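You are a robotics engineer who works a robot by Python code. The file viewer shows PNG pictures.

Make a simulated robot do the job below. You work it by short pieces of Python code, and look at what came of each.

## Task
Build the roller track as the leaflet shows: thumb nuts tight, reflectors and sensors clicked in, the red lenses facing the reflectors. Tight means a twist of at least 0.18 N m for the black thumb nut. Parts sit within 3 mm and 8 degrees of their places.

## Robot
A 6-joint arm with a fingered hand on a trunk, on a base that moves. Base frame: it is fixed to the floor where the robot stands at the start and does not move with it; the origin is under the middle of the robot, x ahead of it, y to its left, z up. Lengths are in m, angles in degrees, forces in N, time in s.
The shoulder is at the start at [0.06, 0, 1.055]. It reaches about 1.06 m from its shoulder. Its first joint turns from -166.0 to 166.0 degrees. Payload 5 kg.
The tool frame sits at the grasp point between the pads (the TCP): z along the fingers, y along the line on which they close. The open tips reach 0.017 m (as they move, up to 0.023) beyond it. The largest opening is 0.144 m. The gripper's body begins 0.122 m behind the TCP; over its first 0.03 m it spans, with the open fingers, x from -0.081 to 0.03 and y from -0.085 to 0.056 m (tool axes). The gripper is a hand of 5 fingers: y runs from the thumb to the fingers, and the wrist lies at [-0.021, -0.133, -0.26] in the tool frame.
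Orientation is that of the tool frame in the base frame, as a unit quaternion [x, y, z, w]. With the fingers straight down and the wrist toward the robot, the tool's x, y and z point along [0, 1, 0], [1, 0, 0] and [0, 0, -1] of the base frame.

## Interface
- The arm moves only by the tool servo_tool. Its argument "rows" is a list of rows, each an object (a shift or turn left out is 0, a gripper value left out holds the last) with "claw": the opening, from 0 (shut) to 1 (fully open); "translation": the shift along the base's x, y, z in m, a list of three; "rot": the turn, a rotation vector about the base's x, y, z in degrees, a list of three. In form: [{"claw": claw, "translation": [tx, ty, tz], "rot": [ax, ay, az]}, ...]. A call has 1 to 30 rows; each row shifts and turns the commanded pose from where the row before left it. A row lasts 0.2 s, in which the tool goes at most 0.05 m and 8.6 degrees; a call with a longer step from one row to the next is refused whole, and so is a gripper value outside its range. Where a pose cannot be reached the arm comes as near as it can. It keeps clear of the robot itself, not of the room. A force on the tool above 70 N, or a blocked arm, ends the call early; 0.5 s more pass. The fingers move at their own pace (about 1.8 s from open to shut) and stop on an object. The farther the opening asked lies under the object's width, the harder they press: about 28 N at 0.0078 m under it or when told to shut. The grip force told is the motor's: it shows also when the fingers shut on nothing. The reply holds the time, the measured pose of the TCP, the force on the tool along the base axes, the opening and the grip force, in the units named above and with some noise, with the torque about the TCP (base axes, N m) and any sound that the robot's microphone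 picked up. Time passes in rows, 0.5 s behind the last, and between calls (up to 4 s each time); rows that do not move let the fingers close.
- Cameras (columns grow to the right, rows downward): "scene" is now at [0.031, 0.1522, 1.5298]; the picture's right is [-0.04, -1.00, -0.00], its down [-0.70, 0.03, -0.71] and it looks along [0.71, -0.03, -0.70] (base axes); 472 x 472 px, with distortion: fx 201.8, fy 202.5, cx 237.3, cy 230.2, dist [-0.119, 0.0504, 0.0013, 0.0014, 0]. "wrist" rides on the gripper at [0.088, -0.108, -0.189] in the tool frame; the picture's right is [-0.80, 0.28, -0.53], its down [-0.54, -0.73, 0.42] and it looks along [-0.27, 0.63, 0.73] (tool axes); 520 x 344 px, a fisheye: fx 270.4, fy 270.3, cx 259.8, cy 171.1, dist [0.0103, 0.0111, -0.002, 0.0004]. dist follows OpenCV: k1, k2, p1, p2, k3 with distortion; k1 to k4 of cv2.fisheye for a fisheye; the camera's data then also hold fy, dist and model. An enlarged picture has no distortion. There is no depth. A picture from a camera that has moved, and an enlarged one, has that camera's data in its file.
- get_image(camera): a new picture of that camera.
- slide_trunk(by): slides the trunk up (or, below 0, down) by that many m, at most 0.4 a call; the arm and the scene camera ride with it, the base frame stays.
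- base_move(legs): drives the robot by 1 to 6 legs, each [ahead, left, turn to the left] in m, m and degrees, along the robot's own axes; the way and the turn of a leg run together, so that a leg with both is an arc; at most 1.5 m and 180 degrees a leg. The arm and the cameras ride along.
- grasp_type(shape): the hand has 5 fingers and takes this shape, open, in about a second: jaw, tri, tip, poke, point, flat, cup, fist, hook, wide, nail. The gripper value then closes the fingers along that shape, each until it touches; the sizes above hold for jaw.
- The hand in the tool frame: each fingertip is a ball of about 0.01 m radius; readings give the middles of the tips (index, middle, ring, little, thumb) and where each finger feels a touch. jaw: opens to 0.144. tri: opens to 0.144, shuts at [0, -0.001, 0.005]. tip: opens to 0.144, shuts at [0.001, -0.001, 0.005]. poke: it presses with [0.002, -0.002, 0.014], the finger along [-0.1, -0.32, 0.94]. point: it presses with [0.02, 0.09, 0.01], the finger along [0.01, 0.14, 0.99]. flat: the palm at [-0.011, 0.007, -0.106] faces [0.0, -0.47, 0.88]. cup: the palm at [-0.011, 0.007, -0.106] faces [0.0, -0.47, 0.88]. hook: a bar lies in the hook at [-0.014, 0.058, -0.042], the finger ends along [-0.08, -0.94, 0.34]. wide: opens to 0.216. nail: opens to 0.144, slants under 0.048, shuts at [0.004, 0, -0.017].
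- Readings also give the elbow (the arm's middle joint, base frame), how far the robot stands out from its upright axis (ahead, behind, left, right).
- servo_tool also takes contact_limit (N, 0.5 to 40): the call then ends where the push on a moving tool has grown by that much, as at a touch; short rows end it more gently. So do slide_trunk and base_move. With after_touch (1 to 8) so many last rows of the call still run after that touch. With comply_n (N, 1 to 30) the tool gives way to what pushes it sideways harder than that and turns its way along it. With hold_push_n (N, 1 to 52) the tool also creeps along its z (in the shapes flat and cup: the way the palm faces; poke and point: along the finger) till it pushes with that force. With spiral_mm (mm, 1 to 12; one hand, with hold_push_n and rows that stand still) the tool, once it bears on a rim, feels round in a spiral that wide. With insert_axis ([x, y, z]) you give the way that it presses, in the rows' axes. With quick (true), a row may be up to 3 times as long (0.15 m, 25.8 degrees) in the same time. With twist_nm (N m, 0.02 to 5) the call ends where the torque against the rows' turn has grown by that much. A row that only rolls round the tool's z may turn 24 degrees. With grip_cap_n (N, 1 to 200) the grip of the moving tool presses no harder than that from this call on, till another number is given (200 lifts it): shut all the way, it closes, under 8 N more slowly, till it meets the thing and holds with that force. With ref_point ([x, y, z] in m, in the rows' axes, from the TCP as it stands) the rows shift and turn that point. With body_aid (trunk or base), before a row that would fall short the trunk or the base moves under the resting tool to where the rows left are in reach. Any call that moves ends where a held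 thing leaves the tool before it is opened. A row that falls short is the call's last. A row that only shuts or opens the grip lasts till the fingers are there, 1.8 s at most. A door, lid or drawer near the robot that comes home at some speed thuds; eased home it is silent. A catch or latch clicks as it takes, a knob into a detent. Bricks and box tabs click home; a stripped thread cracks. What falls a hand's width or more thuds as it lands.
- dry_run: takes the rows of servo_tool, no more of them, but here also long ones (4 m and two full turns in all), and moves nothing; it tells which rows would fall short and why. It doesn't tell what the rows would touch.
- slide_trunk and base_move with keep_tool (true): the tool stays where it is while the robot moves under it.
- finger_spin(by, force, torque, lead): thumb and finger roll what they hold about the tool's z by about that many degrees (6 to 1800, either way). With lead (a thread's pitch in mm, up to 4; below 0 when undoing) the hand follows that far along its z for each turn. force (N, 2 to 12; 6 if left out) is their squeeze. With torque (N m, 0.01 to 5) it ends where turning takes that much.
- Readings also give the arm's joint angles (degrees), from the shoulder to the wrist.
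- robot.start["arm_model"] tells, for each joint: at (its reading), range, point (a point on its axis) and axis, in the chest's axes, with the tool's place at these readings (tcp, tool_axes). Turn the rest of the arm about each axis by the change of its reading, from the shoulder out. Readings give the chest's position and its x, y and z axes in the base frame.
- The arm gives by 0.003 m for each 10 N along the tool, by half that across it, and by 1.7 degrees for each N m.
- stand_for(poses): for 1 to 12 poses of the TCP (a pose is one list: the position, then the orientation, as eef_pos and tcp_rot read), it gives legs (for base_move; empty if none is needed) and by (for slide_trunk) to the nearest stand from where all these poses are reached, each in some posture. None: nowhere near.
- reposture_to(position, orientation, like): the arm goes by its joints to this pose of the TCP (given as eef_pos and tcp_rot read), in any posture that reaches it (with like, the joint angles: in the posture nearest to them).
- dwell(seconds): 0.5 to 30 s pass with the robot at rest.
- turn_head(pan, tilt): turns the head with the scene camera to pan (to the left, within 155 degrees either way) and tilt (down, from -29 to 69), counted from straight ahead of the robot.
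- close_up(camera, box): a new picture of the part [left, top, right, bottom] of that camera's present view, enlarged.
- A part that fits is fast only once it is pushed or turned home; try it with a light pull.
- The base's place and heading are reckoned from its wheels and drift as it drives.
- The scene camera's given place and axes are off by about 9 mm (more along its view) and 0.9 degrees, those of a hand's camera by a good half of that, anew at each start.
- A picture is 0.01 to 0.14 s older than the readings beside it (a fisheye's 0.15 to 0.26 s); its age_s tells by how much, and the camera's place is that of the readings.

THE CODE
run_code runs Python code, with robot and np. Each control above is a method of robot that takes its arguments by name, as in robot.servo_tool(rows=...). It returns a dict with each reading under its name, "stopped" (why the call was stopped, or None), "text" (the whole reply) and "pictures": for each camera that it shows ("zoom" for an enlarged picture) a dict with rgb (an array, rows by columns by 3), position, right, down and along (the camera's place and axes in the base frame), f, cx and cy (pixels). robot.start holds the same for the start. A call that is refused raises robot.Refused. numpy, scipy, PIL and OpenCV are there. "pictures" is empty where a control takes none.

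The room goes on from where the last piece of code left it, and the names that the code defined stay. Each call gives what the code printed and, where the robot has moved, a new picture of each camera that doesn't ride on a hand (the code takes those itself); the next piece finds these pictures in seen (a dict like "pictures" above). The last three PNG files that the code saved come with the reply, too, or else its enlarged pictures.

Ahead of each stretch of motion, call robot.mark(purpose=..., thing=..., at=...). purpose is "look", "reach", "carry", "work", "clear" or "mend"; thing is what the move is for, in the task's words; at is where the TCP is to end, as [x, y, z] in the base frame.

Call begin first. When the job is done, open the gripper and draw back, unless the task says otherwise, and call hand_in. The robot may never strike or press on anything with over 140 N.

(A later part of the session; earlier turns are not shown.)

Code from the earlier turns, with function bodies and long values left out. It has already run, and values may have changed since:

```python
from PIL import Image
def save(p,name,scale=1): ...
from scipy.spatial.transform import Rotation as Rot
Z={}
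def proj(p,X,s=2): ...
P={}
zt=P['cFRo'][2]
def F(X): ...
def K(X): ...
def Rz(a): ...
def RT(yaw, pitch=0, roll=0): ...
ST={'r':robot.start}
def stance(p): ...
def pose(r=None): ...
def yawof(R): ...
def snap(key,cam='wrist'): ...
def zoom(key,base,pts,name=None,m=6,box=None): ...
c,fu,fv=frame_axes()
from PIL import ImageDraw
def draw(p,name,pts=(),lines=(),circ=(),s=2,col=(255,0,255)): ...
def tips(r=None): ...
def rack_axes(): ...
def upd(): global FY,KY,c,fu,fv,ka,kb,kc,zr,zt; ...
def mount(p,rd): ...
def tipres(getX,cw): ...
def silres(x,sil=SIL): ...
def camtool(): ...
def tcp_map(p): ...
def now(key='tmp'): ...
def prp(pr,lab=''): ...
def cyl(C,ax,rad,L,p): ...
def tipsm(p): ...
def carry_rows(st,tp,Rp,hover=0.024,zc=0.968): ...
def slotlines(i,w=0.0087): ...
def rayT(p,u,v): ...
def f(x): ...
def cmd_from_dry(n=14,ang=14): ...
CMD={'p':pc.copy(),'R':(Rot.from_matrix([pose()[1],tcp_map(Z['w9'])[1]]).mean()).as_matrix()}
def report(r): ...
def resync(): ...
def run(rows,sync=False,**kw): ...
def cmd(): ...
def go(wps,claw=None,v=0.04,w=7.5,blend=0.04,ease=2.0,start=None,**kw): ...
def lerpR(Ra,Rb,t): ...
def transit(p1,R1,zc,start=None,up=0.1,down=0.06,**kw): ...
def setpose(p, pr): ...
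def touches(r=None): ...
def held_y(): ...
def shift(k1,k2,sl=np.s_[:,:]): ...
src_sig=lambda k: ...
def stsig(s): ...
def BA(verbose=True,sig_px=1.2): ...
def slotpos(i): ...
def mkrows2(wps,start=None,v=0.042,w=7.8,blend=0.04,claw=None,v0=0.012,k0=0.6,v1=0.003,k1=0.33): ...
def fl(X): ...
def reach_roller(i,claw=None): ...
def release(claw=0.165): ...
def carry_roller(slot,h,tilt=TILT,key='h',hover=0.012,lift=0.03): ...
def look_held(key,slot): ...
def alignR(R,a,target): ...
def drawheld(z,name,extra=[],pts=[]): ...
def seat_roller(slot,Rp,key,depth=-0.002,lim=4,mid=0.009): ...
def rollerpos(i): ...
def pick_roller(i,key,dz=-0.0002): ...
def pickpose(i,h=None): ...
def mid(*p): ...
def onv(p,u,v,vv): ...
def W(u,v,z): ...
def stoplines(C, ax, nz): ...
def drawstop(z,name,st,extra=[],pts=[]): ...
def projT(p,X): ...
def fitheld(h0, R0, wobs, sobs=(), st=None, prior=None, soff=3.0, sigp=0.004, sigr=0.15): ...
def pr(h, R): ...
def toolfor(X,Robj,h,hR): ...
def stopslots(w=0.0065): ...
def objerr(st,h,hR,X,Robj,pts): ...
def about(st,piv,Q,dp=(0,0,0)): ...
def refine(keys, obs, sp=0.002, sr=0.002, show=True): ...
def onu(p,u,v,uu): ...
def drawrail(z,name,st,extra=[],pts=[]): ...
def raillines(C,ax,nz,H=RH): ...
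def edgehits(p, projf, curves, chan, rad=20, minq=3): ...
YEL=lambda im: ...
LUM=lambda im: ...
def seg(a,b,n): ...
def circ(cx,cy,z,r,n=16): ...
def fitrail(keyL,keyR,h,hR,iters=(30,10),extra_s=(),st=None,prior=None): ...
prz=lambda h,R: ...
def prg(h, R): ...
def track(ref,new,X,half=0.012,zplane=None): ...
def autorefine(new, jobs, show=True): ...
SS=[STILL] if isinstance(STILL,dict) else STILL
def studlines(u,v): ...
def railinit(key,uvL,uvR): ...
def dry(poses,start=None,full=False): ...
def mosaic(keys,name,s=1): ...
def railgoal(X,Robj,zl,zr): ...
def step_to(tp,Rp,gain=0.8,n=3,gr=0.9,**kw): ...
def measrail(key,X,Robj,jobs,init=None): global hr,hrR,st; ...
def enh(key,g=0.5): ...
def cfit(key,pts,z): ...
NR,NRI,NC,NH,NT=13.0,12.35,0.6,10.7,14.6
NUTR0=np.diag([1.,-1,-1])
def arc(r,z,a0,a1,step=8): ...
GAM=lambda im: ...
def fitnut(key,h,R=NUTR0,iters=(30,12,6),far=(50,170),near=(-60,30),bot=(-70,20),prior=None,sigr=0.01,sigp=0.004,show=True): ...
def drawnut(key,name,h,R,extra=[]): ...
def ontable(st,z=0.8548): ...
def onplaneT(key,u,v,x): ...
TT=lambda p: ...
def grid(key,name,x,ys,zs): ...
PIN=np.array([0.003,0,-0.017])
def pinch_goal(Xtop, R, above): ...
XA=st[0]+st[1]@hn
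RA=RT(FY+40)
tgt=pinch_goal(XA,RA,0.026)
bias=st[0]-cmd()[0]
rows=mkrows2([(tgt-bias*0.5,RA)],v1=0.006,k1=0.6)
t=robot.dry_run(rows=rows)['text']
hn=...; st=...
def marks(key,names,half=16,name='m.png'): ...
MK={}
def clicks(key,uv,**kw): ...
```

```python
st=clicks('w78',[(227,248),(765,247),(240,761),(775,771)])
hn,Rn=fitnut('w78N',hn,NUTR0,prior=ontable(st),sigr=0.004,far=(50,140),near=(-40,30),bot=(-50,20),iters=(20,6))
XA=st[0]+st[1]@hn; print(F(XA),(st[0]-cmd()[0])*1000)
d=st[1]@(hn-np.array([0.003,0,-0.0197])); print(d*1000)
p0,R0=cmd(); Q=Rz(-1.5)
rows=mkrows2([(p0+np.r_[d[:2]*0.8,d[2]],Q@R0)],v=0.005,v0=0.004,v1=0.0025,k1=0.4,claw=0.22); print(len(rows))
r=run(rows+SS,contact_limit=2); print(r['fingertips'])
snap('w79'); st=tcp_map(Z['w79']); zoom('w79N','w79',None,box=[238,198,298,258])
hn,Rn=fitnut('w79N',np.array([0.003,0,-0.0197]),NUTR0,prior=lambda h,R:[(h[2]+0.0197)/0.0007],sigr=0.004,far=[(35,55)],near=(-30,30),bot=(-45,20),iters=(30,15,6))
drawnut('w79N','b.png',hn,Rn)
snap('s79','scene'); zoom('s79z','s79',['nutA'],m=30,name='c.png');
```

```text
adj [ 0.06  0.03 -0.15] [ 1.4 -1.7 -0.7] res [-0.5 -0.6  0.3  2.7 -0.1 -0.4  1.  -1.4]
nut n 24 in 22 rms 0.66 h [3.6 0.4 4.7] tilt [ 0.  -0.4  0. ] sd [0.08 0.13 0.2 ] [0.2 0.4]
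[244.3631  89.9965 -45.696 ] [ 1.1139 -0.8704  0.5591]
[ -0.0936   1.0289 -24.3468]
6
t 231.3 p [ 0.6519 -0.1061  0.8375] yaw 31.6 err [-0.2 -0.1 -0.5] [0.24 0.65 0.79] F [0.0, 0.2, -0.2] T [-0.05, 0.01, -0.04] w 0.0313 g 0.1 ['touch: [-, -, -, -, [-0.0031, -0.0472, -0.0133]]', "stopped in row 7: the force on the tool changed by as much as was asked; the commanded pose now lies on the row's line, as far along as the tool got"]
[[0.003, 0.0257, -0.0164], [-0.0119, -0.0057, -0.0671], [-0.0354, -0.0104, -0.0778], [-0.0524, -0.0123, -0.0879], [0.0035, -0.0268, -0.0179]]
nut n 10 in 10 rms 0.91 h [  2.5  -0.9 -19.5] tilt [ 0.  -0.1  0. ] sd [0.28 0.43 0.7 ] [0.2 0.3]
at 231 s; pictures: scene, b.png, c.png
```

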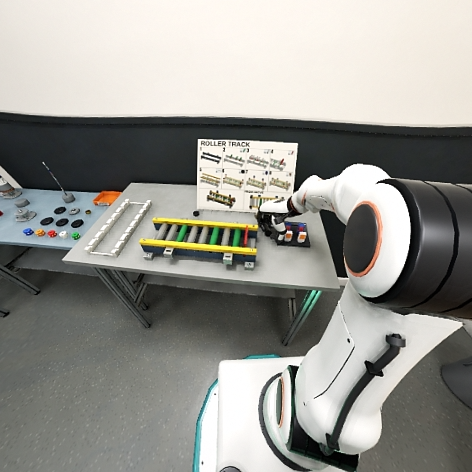

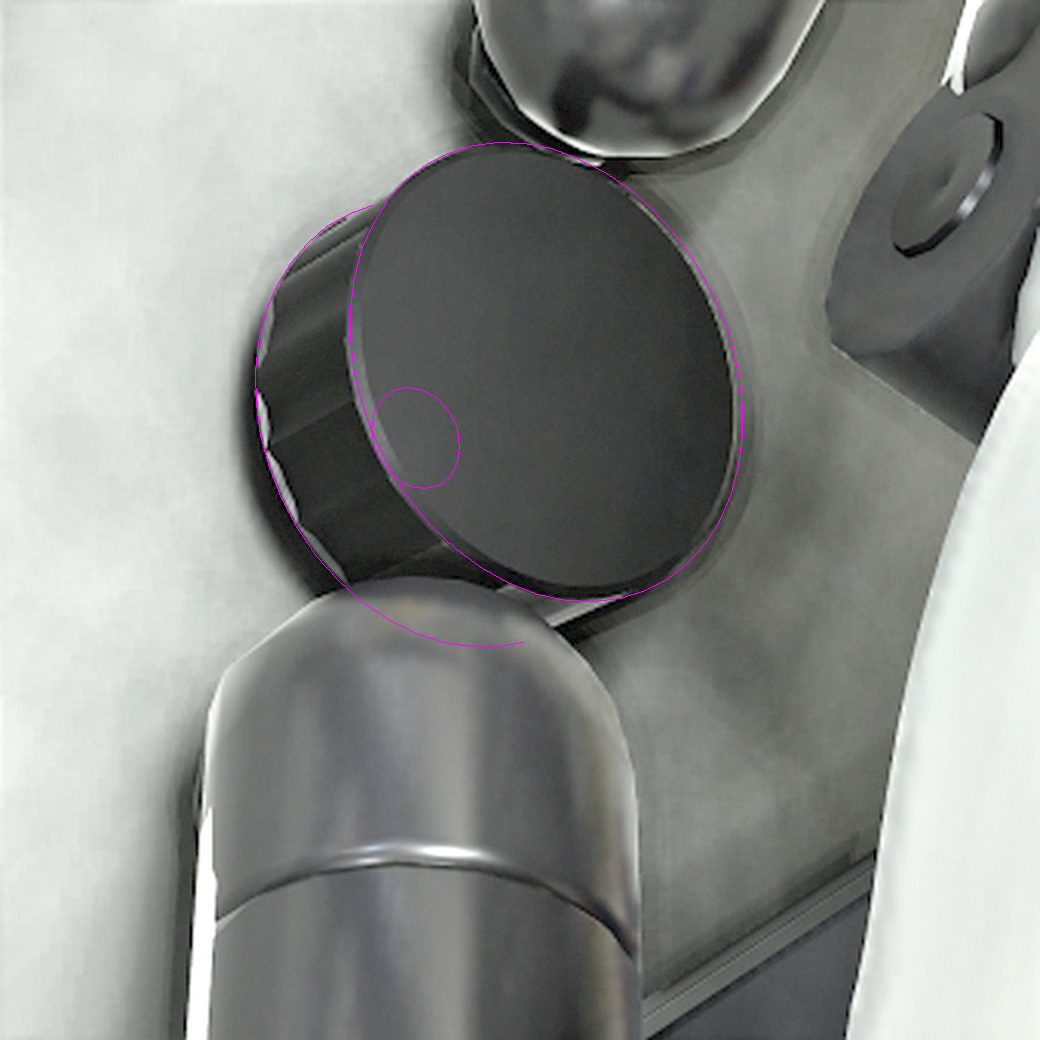

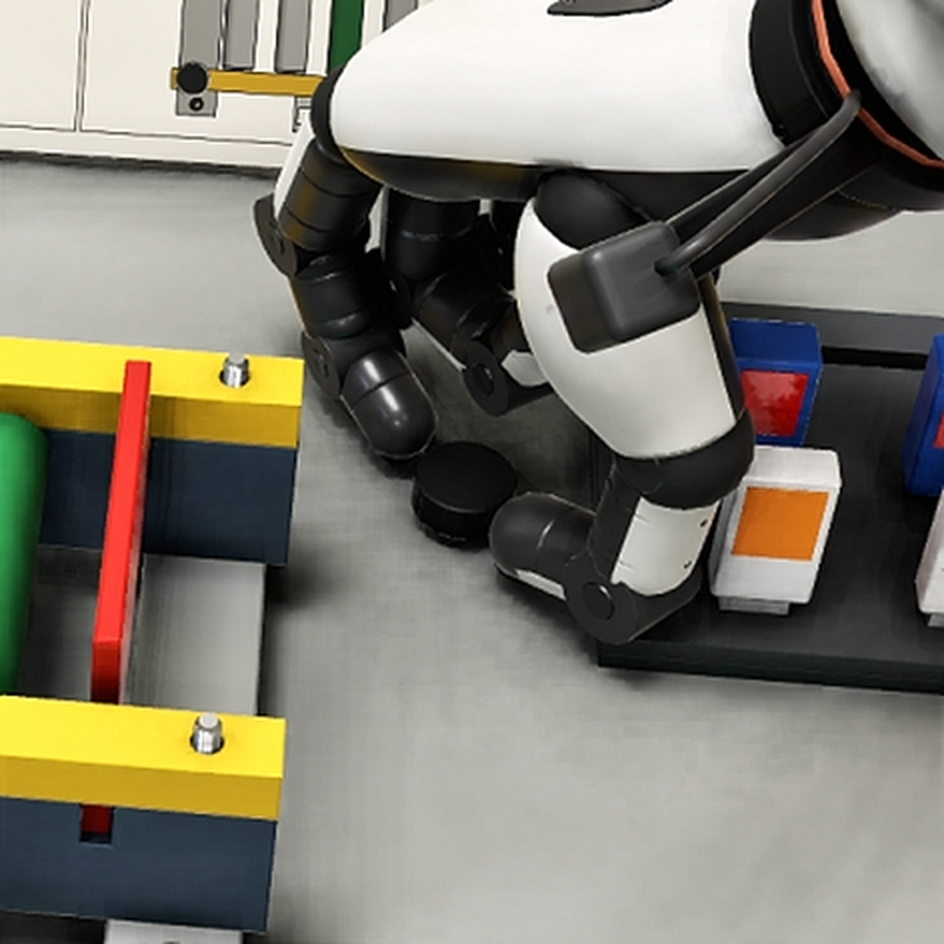

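```python
zt_=st[0][2]-0.8548
hn,Rn=fitnut('w79N',np.array([0.002,0,zt_]),NUTR0,prior=lambda h,R:[(h[2]-zt_)/0.001],sigr=0.004,far=[(35,60),(120,210)],near=(-50,30),bot=(-40,20),iters=(20,10,6))
d=st[1]@np.array([hn[0]-0.003,hn[1]+0.0005,0]); print(d*1000)
Q=Rz(-2.0); pv=st[1]@PIN; dq=pv-Q@pv
rows=[{'claw':0.19,'translation':fl(np.r_[(d*0.7+dq)[:2],0]),'rot':[0,0,-2.0]},{'translation':[0,0,-0.0013]},{'translation':[0,0,-0.0013]}]
r=run(rows+SS,contact_limit=2.5); print(r['fingertips'])
snap('w80'); st=tcp_map(Z['w80']); zoom('w80N','w80',None,box=[238,198,298,258]); zt_=st[0][2]-0.8548
hn,Rn=fitnut('w80N',np.array([0.003,0,zt_]),NUTR0,prior=lambda h,R:[(h[2]-zt_)/0.001],sigr=0.004,far=[(35,60),(120,210)],near=(-50,30),bot=(-40,20),iters=(25,10,6))
drawnut('w80N','b.png',hn,Rn)
```

```text
nut n 28 in 27 rms 0.91 h [  1.1   1.4 -15.7] tilt [-0.2 -0.8  0. ] sd [0.18 0.29 0.42] [0.4 0.3]
[ 2.6583 -0.6309 -0.0381]
t 232.8 p [ 0.6531 -0.1066  0.8362] yaw 29.5 err [-0.5 -0.6  0.3] [0.17 0.3  0.68] F [1.6, 1.0, 2.7] T [-0.07, 0.17, -0.04] w 0.0265 g 0.0 ['touch: [-, -, -, -, [-0.0023, -0.0504, -0.0137]]', 'stopped in row 4: the held thing left the tool; the commanded pose is now the measured one']
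[[0.0047, 0.0247, -0.0159], [-0.0119, -0.0057, -0.0671], [-0.0348, -0.0096, -0.0788], [-0.0519, -0.0105, -0.0877], [0.0029, -0.0239, -0.018]]
nut n 26 in 25 rms 0.84 h [  2.5   1.3 -17.5] tilt [-0.2 -0.6  0. ] sd [0.2  0.32 0.46] [0.3 0.3]
at 233 s; pictures: scene, b.png
```

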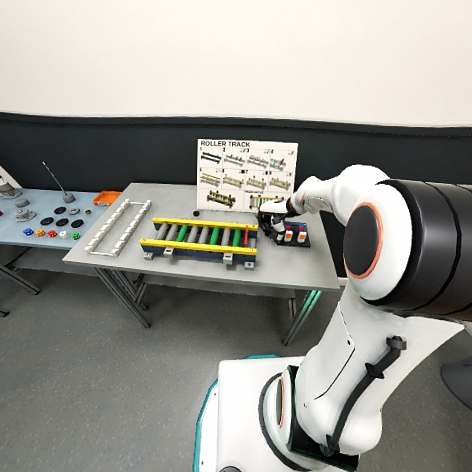

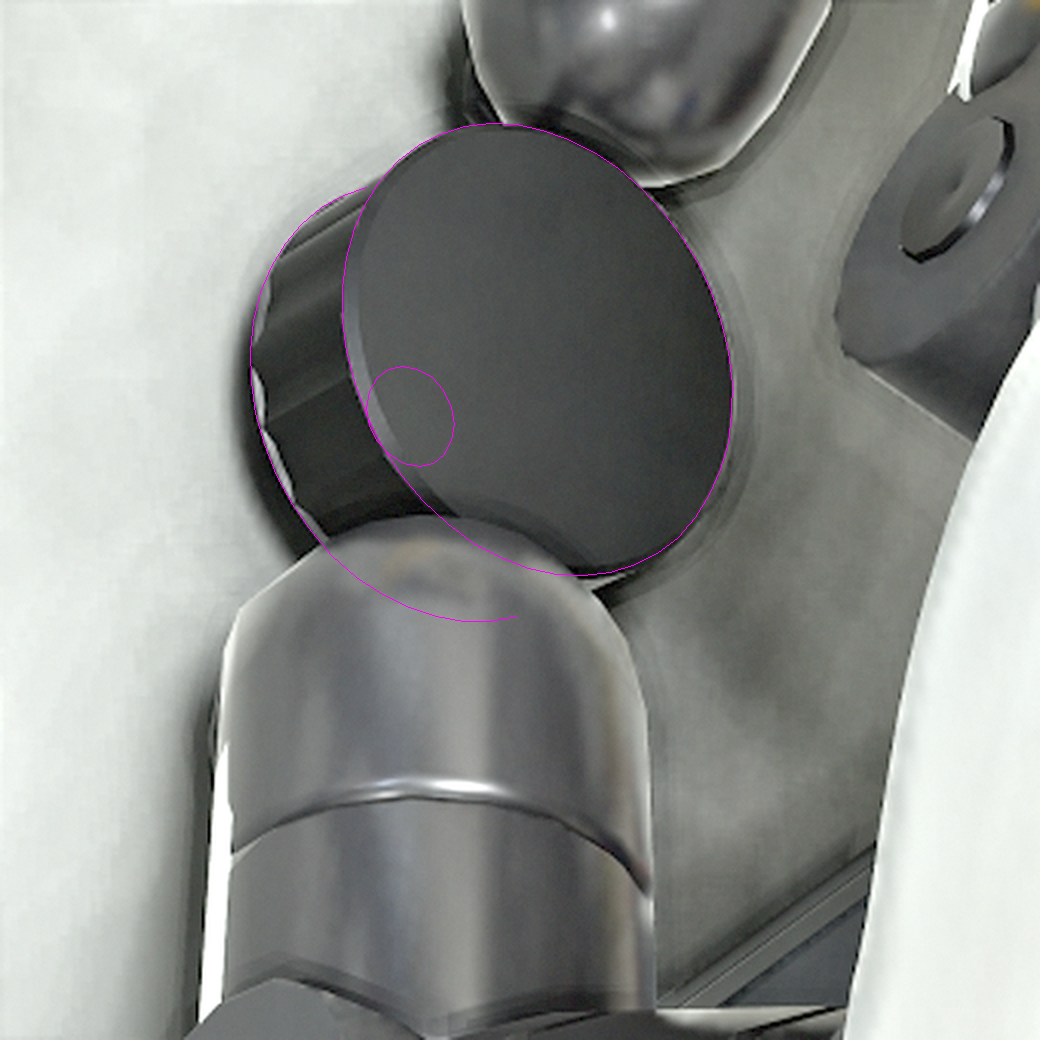

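```python
def resetR():
    CMD['R']=pose(ST['r'])[1]; resync()
resetR()
d=st[1]@np.array([hn[0]-0.0035,hn[1]-0.0003,0])
Q=Rz(-3.5); pv=st[1]@PIN; dq=pv-Q@pv
rows=[{'translation':fl(np.r_[(d*0.8+dq)[:2],0]),'rot':[0,0,-3.5]},{'translation':[0,0,-0.001]},{'translation':[0,0,-0.001]}]
r=run(rows+SS); print(r['fingertips'])
snap('w81'); st=tcp_map(Z['w81']); zoom('w81N','w81',None,box=[238,198,298,258]); zt_=st[0][2]-0.8548
hn,Rn=fitnut('w81N',np.array([0.003,0,zt_]),NUTR0,prior=lambda h,R:[(h[2]-zt_)/0.001],sigr=0.004,far=[(35,60),(120,210)],near=(-50,30),bot=(-40,20),iters=(25,10,6))
drawnut('w81N','b.png',hn,Rn)
```

```text
t 234.1 p [ 0.6551 -0.1065  0.837 ] yaw 25.8 err [ 0.6 -0.1  3.1] [-0.08  0.32 -0.16] F [-0.8, 0.4, 2.4] T [-0.09, 0.12, -0.01] w 0.029 g 0.1 ['touch: [-, -, -, -, [-0.0033, -0.0509, -0.0151]]']
[[0.0047, 0.0247, -0.0159], [-0.0119, -0.0057, -0.0671], [-0.0348, -0.0096, -0.0788], [-0.0519, -0.0105, -0.0877], [0.0029, -0.0259, -0.0182]]
nut n 29 in 27 rms 0.8 h [  3.9   0.1 -17.5] tilt [-0.2 -0.8  0. ] sd [0.17 0.28 0.41] [0.3 0.3]
at 234 s; pictures: scene, b.png
```

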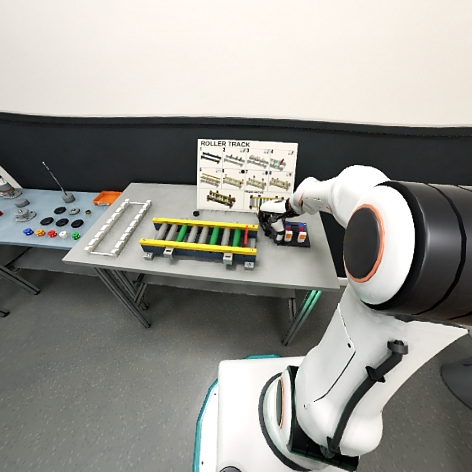

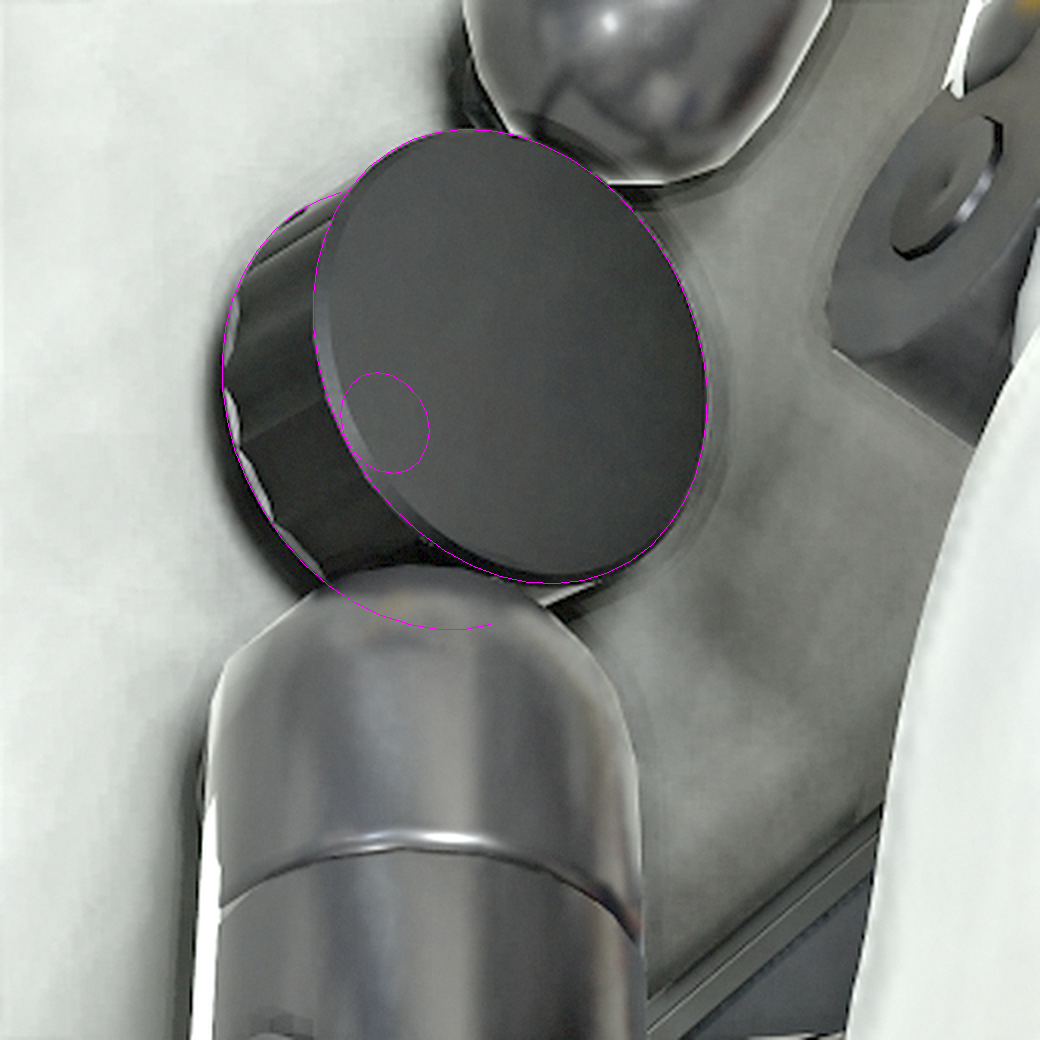

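```python
r=run([{'claw':0.0},{'claw':0.0}],grip_cap_n=5); print(r['fingertips'])
def heldnut(key,zguess=None,sz=0.001,sigr=0.004,h0=None,R0=None,name='b.png',far=[(35,60),(125,205)]):
    global st,hn,Rn
    snap(key); st=tcp_map(Z[key]); zoom(key+'N',key,None,box=[238,198,298,258])
    z0=zguess if zguess is not None else st[0][2]-0.8548
    h=np.array([0.0035,0,z0]) if h0 is None else h0
    hn,Rn=fitnut(key+'N',h,NUTR0 if R0 is None else R0,prior=lambda h,R:[(h[2]-z0)/sz],sigr=sigr,far=far,near=(-40,30),bot=(-35,20),iters=(30,14,6))
    if name: drawnut(key+'N',name,hn,Rn)
heldnut('w82')
```

```text
t 235.4 p [ 0.6551 -0.1067  0.8354] yaw 26.0 err [ 0.6 -0.3  1.5] [0.02 0.26 0.  ] F [-0.8, -0.2, 1.8] T [-0.03, 0.05, 0.01] w 0.0207 g 3.2 ['mean force: [-0.65, 0.57, 2.22]', 'touch: [[0.0031, 0.012, -0.0157], -, -, -, [0.0037, -0.0146, -0.0184]]']
[[0.0037, 0.02, -0.0163], [-0.0118, -0.0054, -0.0766], [-0.0348, -0.0088, -0.0862], [-0.0508, -0.0096, -0.0947], [0.0024, -0.0225, -0.0175]]
nut n 22 in 20 rms 0.81 h [  4.   -0.2 -18.6] tilt [-0.  -0.5  0. ] sd [0.24 0.39 0.55] [0.2 0.4]
at 235 s; pictures: scene, b.png
```

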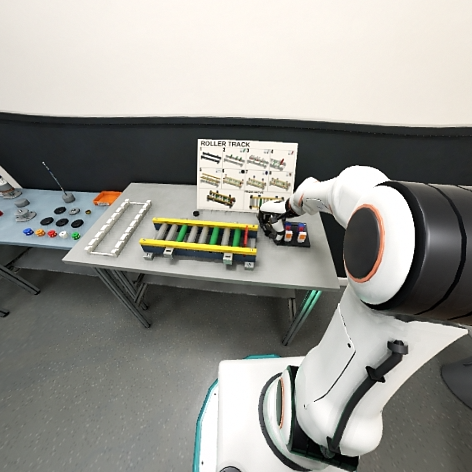

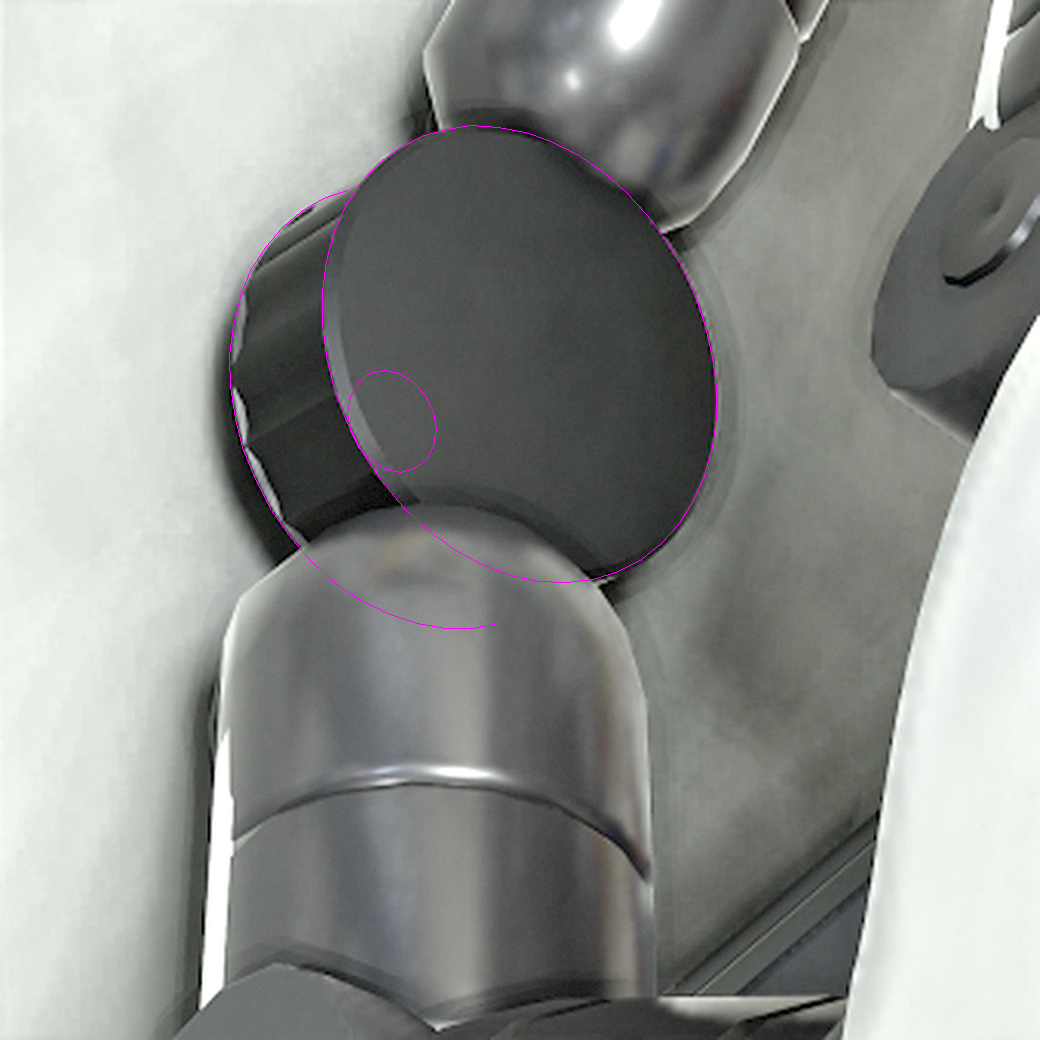

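```python
THING='black thumb nut'
robot.mark(purpose='carry',thing=THING,at=fl(P['studFL']+[0,0,-0.005]))
r=run([{'translation':[0,0,0.006]},{'translation':[0,0,0.008]},{'translation':[0,0,0.008]}]+SS); print(r['fingertips'])
heldnut('w83',zguess=-0.019,sz=0.001,sigr=0.1,h0=hn,R0=Rn)
```

```text
t 236.4 p [ 0.6551 -0.1058  0.8565] yaw 25.9 err [0.6 0.6 0.6] [ 0.05  0.1  -0.09] F [0.5, 0.5, -0.5] T [0.02, -0.01, 0.01] w 0.0207 g 3.2 ['touch: [[0.0024, 0.0112, -0.0155], -, -, -, [0.0035, -0.014, -0.0182]]']
[[0.0037, 0.02, -0.0163], [-0.0119, -0.0045, -0.0765], [-0.0367, -0.0085, -0.088], [-0.0516, -0.0095, -0.0967], [0.0024, -0.0225, -0.0175]]
nut n 19 in 19 rms 0.76 h [  3.9  -0.1 -19. ] tilt [ 1.9 -0.4 -0. ] sd [0.15 0.25 0.35] [0.9 0.4]
at 236 s; pictures: scene, b.png
```

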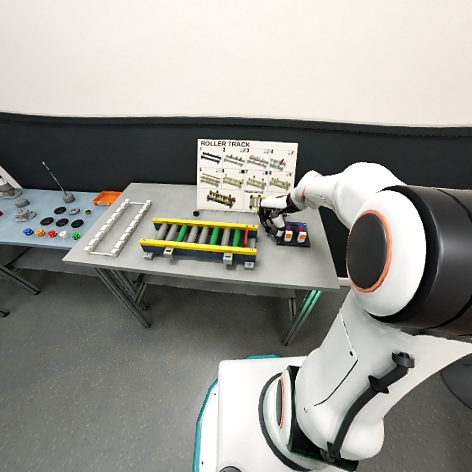

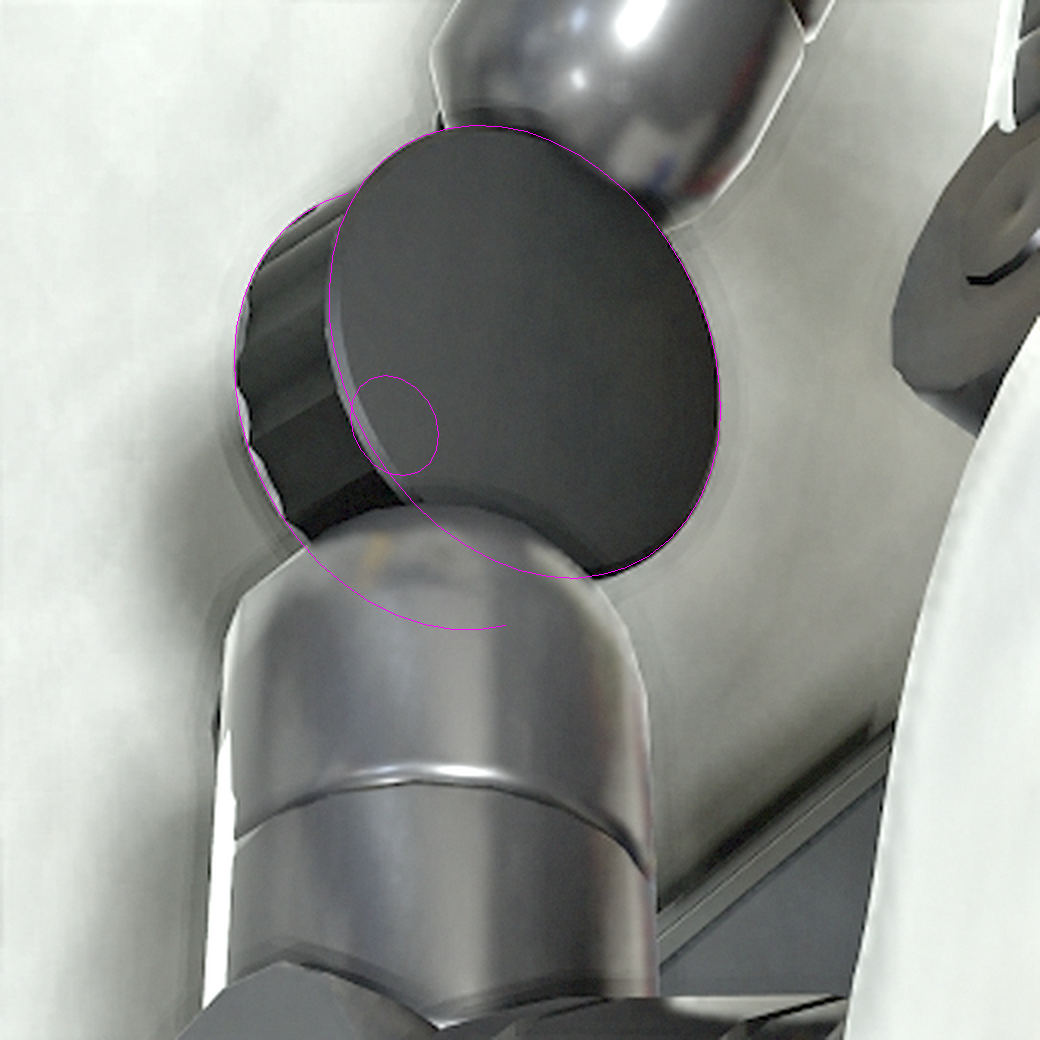

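```python
hn=np.array([0.0039,-0.0001,-0.019]); Rn=NUTR0.copy()
def nutgoal(S,R,gap): return S+np.array([0,0,gap+NT/1000])-R@hn
SFL=W(-0.184,-0.0561,zt+0.0199); SFR=W(0.184,-0.0561,zt+0.0199); SBL=W(-0.184,0.0561,zt+0.0199); SBR=W(0.184,0.0561,zt+0.0199)
R1=RT(FY+33); g=nutgoal(SFL,R1,0.005); p0,R0=cmd()
wps=[(np.r_[p0[:2],0.965],R0),(np.r_[g[:2],0.965],R1),(g,R1)]
rows=mkrows2(wps,blend=[0.045,0.04],v=0.04,v0=0.01,k0=0.5,v1=0.003,k1=0.35); print(len(rows))
def lowest(rows,pts,start=None):
    p,R=start or cmd(); out=[]
    for row in rows:
        p=p+np.array(row.get('translation',[0,0,0])); R=Rot.from_rotvec(np.radians(row.get('rot',[0,0,0]))).as_matrix()@R
        out.append([F(p+R@np.array(q)) for q in pts])
    return np.array(out)
print(np.round(lowest(rows,[[0.004,0,-0.0044]])[:,0]).tolist())
t=robot.dry_run(rows=rows)['text']; print(t)
if 'every row is in reach' in t:
    r=run(rows+SS); print(r['fingertips'])
    heldnut('w84',zguess=-0.019,sz=0.0005,sigr=0.05,h0=hn,R0=Rn); save(Z['w84'],'a.png',2)
    marks('w84',['screwFL','cFLo','studBL','sockFL'])
```

```text
21
[[243.0, 90.0, -27.0], [243.0, 90.0, -7.0], [243.0, 90.0, 26.0], [229.0, 85.0, 61.0], [193.0, 73.0, 69.0], [156.0, 60.0, 69.0], [120.0, 48.0, 69.0], [83.0, 35.0, 69.0], [46.0, 23.0, 69.0], [9.0, 10.0, 69.0], [-28.0, -3.0, 69.0], [-65.0, -15.0, 69.0], [-102.0, -28.0, 69.0], [-137.0, -40.0, 69.0], [-162.0, -48.0, 68.0], [-178.0, -54.0, 61.0], [-184.0, -56.0, 49.0], [-184.0, -56.0, 40.0], [-184.0, -56.0, 33.0], [-184.0, -56.0, 28.0], [-184.0, -56.0, 25.0]]
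every row is in reach
fingertips at the last pose, as now bent (base frame): [[0.583, 0.349, 0.937], [0.567, 0.324, 0.998], [0.575, 0.3, 1.009], [0.58, 0.285, 1.017], [0.545, 0.33, 0.939]]
t 241.8 p [0.5658 0.3361 0.9214] yaw 25.2 err [-1.1 -0.3  0.4] [ 0.16  0.04 -0.14] F [0.5, 0.1, 0.9] T [0.02, 0.03, -0.01] w 0.019 g 3.2 ['touch: [[0.0027, 0.0109, -0.0147], -, -, -, [0.0047, -0.014, -0.0167]]']
[[0.0042, 0.0193, -0.0148], [-0.0122, -0.0059, -0.0761], [-0.0352, -0.0088, -0.0869], [-0.0527, -0.0085, -0.0944], [0.0035, -0.0231, -0.0166]]
nut n 19 in 18 rms 0.54 h [  3.9  -0.5 -18.3] tilt [ 0.6 -1.1  0. ] sd [0.16 0.26 0.38] [0.9 0.5]
0 screwFL [262.9 260.9]
1 cFLo [267.  260.7]
2 studBL [259.1 263.3]
3 sockFL [257.9 258.6]
at 242 s; pictures: scene, b.png, a.png, m.png
```

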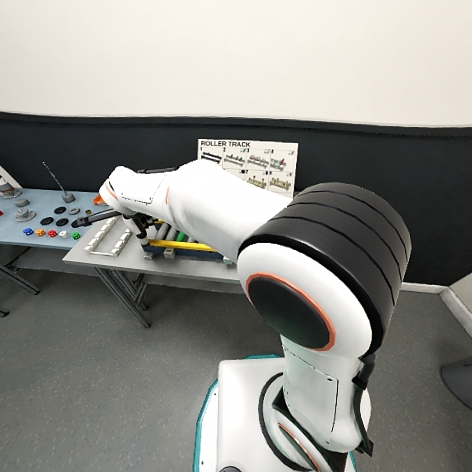

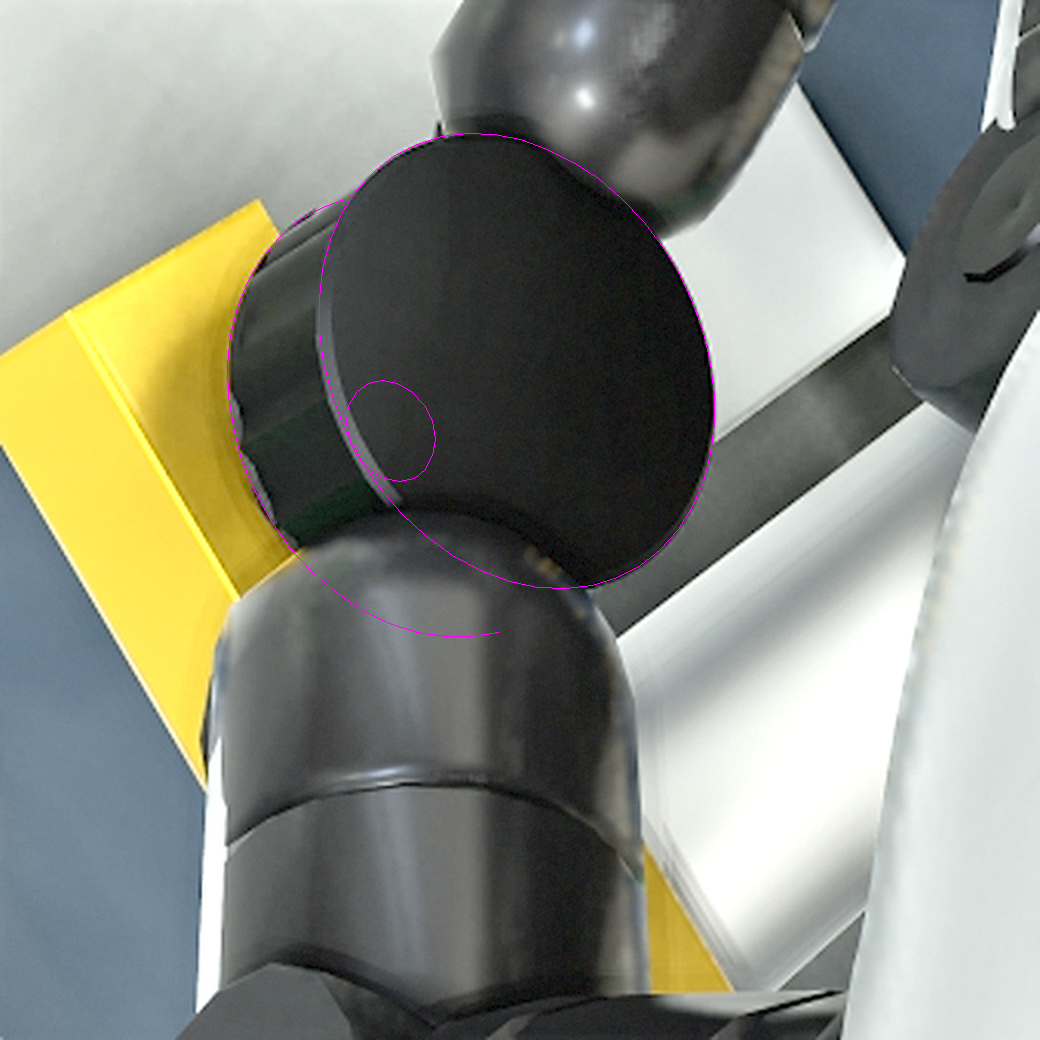

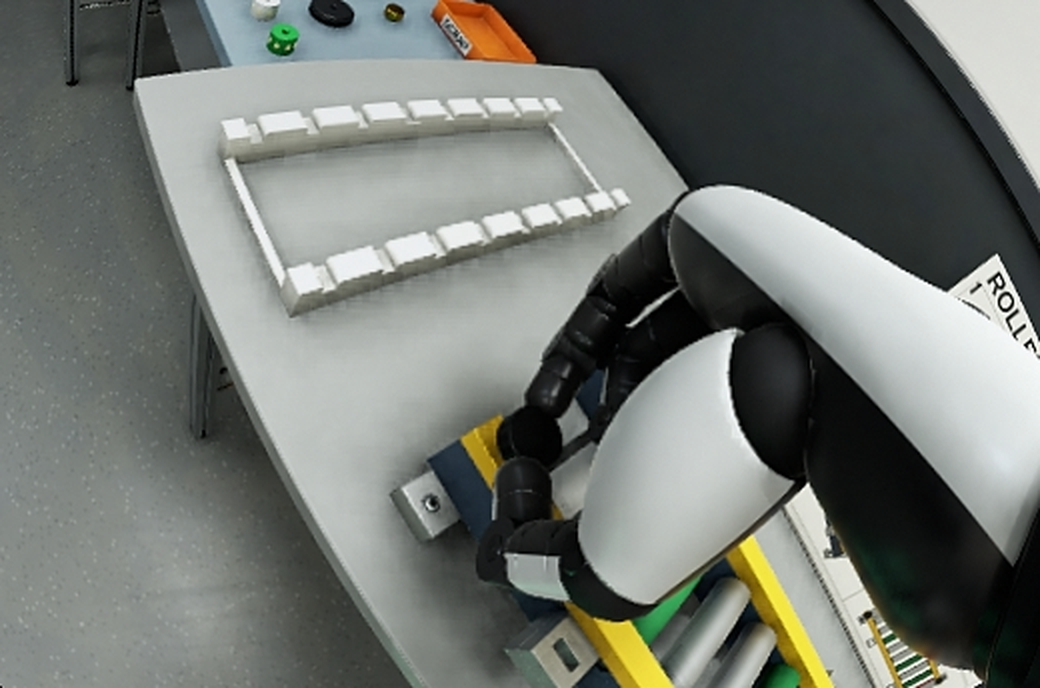

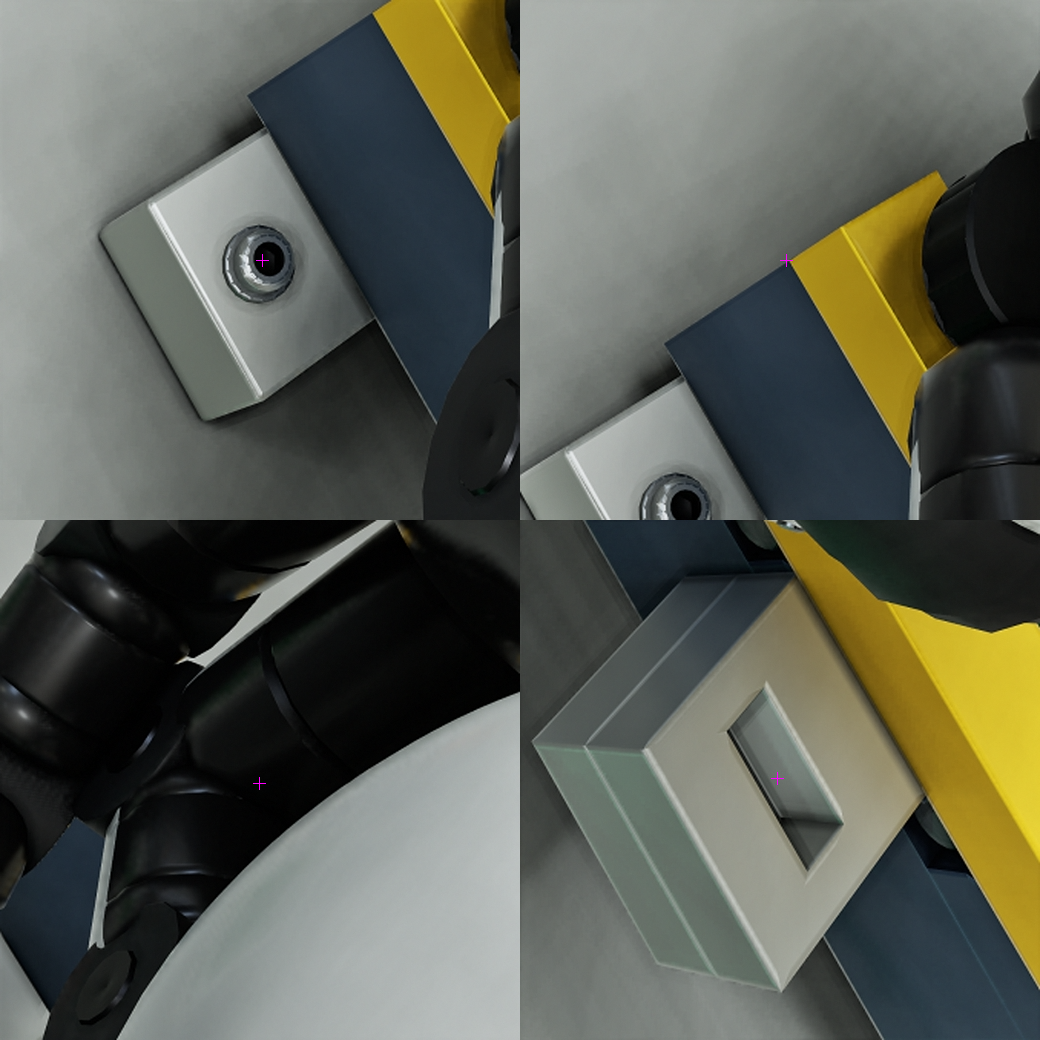

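```python
st=clicks('w84',[(269,259),(790,261),None,(785,779)])
def nuterr(S):
    b=st[0]+st[1]@(hn+Rn@np.array([0,0,-NT/1000])); e=F(b)-F(S); ax=st[1]@Rn[:,2]
    print('hub bottom - stud tip',np.round(e,2),'axis tilt u,v',np.round(np.degrees([ax@fu,ax@fv]),1)); return e
nuterr(SFL); print((st[0]-cmd()[0])*1000)
```

```text
adj [ 0.07  0.14 -0.07] [ 0.4  0.1 -0.3] res [-2.5  2.9  2.9 -1.9 -0.6 -0.7]
hub bottom - stud tip [-0.25  0.25  3.79] axis tilt u,v [-0.9  0.1]
[ 0.6147  0.7475 -0.5583]
at 242 s; pictures: none, as the robot has not moved
```

```python
rows=[{'translation':fl(np.array([0,0,-0.002])+0.0001*fu-0.0001*fv)}]+[{'translation':[0,0,-0.001]}]*6
r=run(rows+SS,contact_limit=2); print(r['fingertips'])
heldnut('w85',zguess=hn[2],sz=0.001,sigr=0.05,h0=hn,R0=Rn)
JFL=[(MK['w84'][0][0],'screwFL',0.007),(MK['w84'][3][0],'sockFL',0.010)]
st=autorefine('w85',JFL); nuterr(SFL);
```

```text
t 243.5 p [0.5678 0.3356 0.9161] yaw 25.3 err [ 1.  -1.1  0.1] [0.22 0.13 0.02] F [0.8, 0.8, 0.3] T [-0.02, 0.0, 0.0] w 0.0188 g 3.0 ['touch: [[0.0036, 0.0119, -0.0161], -, -, -, [0.0039, -0.0131, -0.0171]]', "stopped in row 6: the force on the tool changed by as much as was asked; the commanded pose now lies on the row's line, as far along as the tool got"]
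[[0.0042, 0.0193, -0.0148], [-0.0122, -0.0059, -0.0761], [-0.0352, -0.0088, -0.0869], [-0.0527, -0.0085, -0.0944], [0.0035, -0.0231, -0.0166]]
nut n 26 in 25 rms 0.66 h [  3.5   0.5 -17. ] tilt [-0.6 -0.8  0. ] sd [0.18 0.29 0.42] [0.6 0.3]
adj [ 0.01 -0.03 -0.04] [ 0.9 -0.9 -0.1] res [ 0.3 -0.1 -0.3  0.1]
hub bottom - stud tip [-0.26  1.84 -2.25] axis tilt u,v [-0.1 -0.8]
at 243 s; pictures: scene, b.png
```

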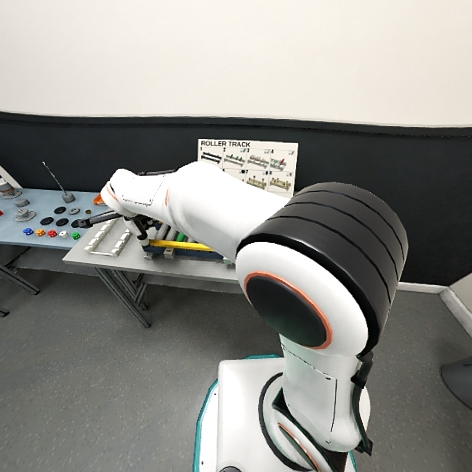

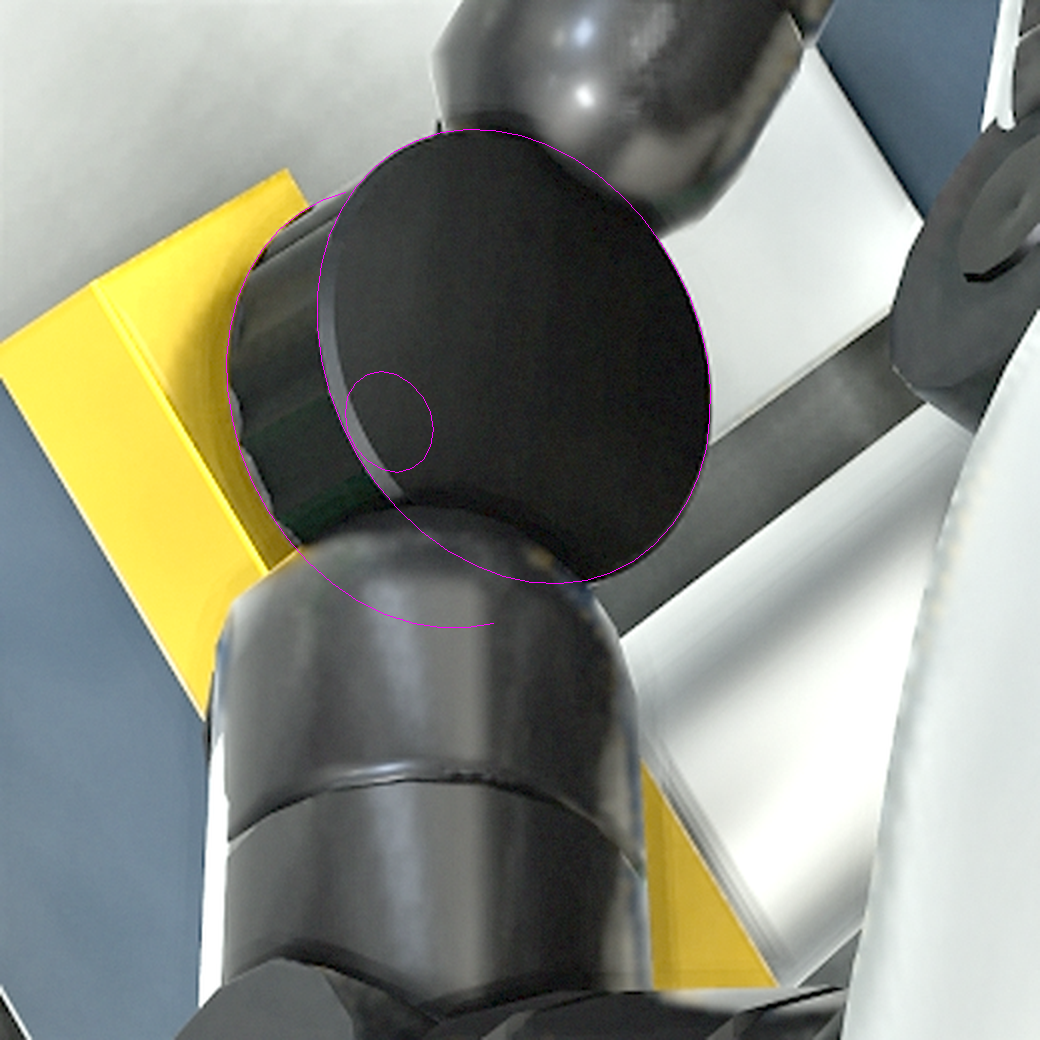

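```python
for k in ('w84','w85'):
    st=tcp_map(Z[k])
    hn,Rn=fitnut(k+'N',np.array([0.0045,-0.0012,-0.0195]),NUTR0,prior=lambda h,R:[(h[2]+0.0195)/0.0001],sigr=0.02,far=[(35,60),(125,205)],near=(-40,30),bot=(-35,20),iters=(14,6))
    nuterr(SFL)
snap('s85','scene'); zoom('s85z','s85',[SFL],m=14,name='c.png'); draw(Z['s85z'],'c.png',pts=[SFL]);
```

```text
nut n 18 in 16 rms 1.08 h [  4.2  -1.2 -19.4] tilt [0.6 0.6 0. ] sd [0.1  0.14 0.14] [0.8 0.8]
hub bottom - stud tip [-0.52 -0.73  4.9 ] axis tilt u,v [0.6 1. ]
nut n 25 in 18 rms 0.79 h [  4.5  -1.2 -19.4] tilt [-0.1  0.3  0. ] sd [0.07 0.12 0.15] [0.6 0.3]
hub bottom - stud tip [-0.39 -0.39  0.18] axis tilt u,v [0.6 0.1]
at 243 s; pictures: c.png
```

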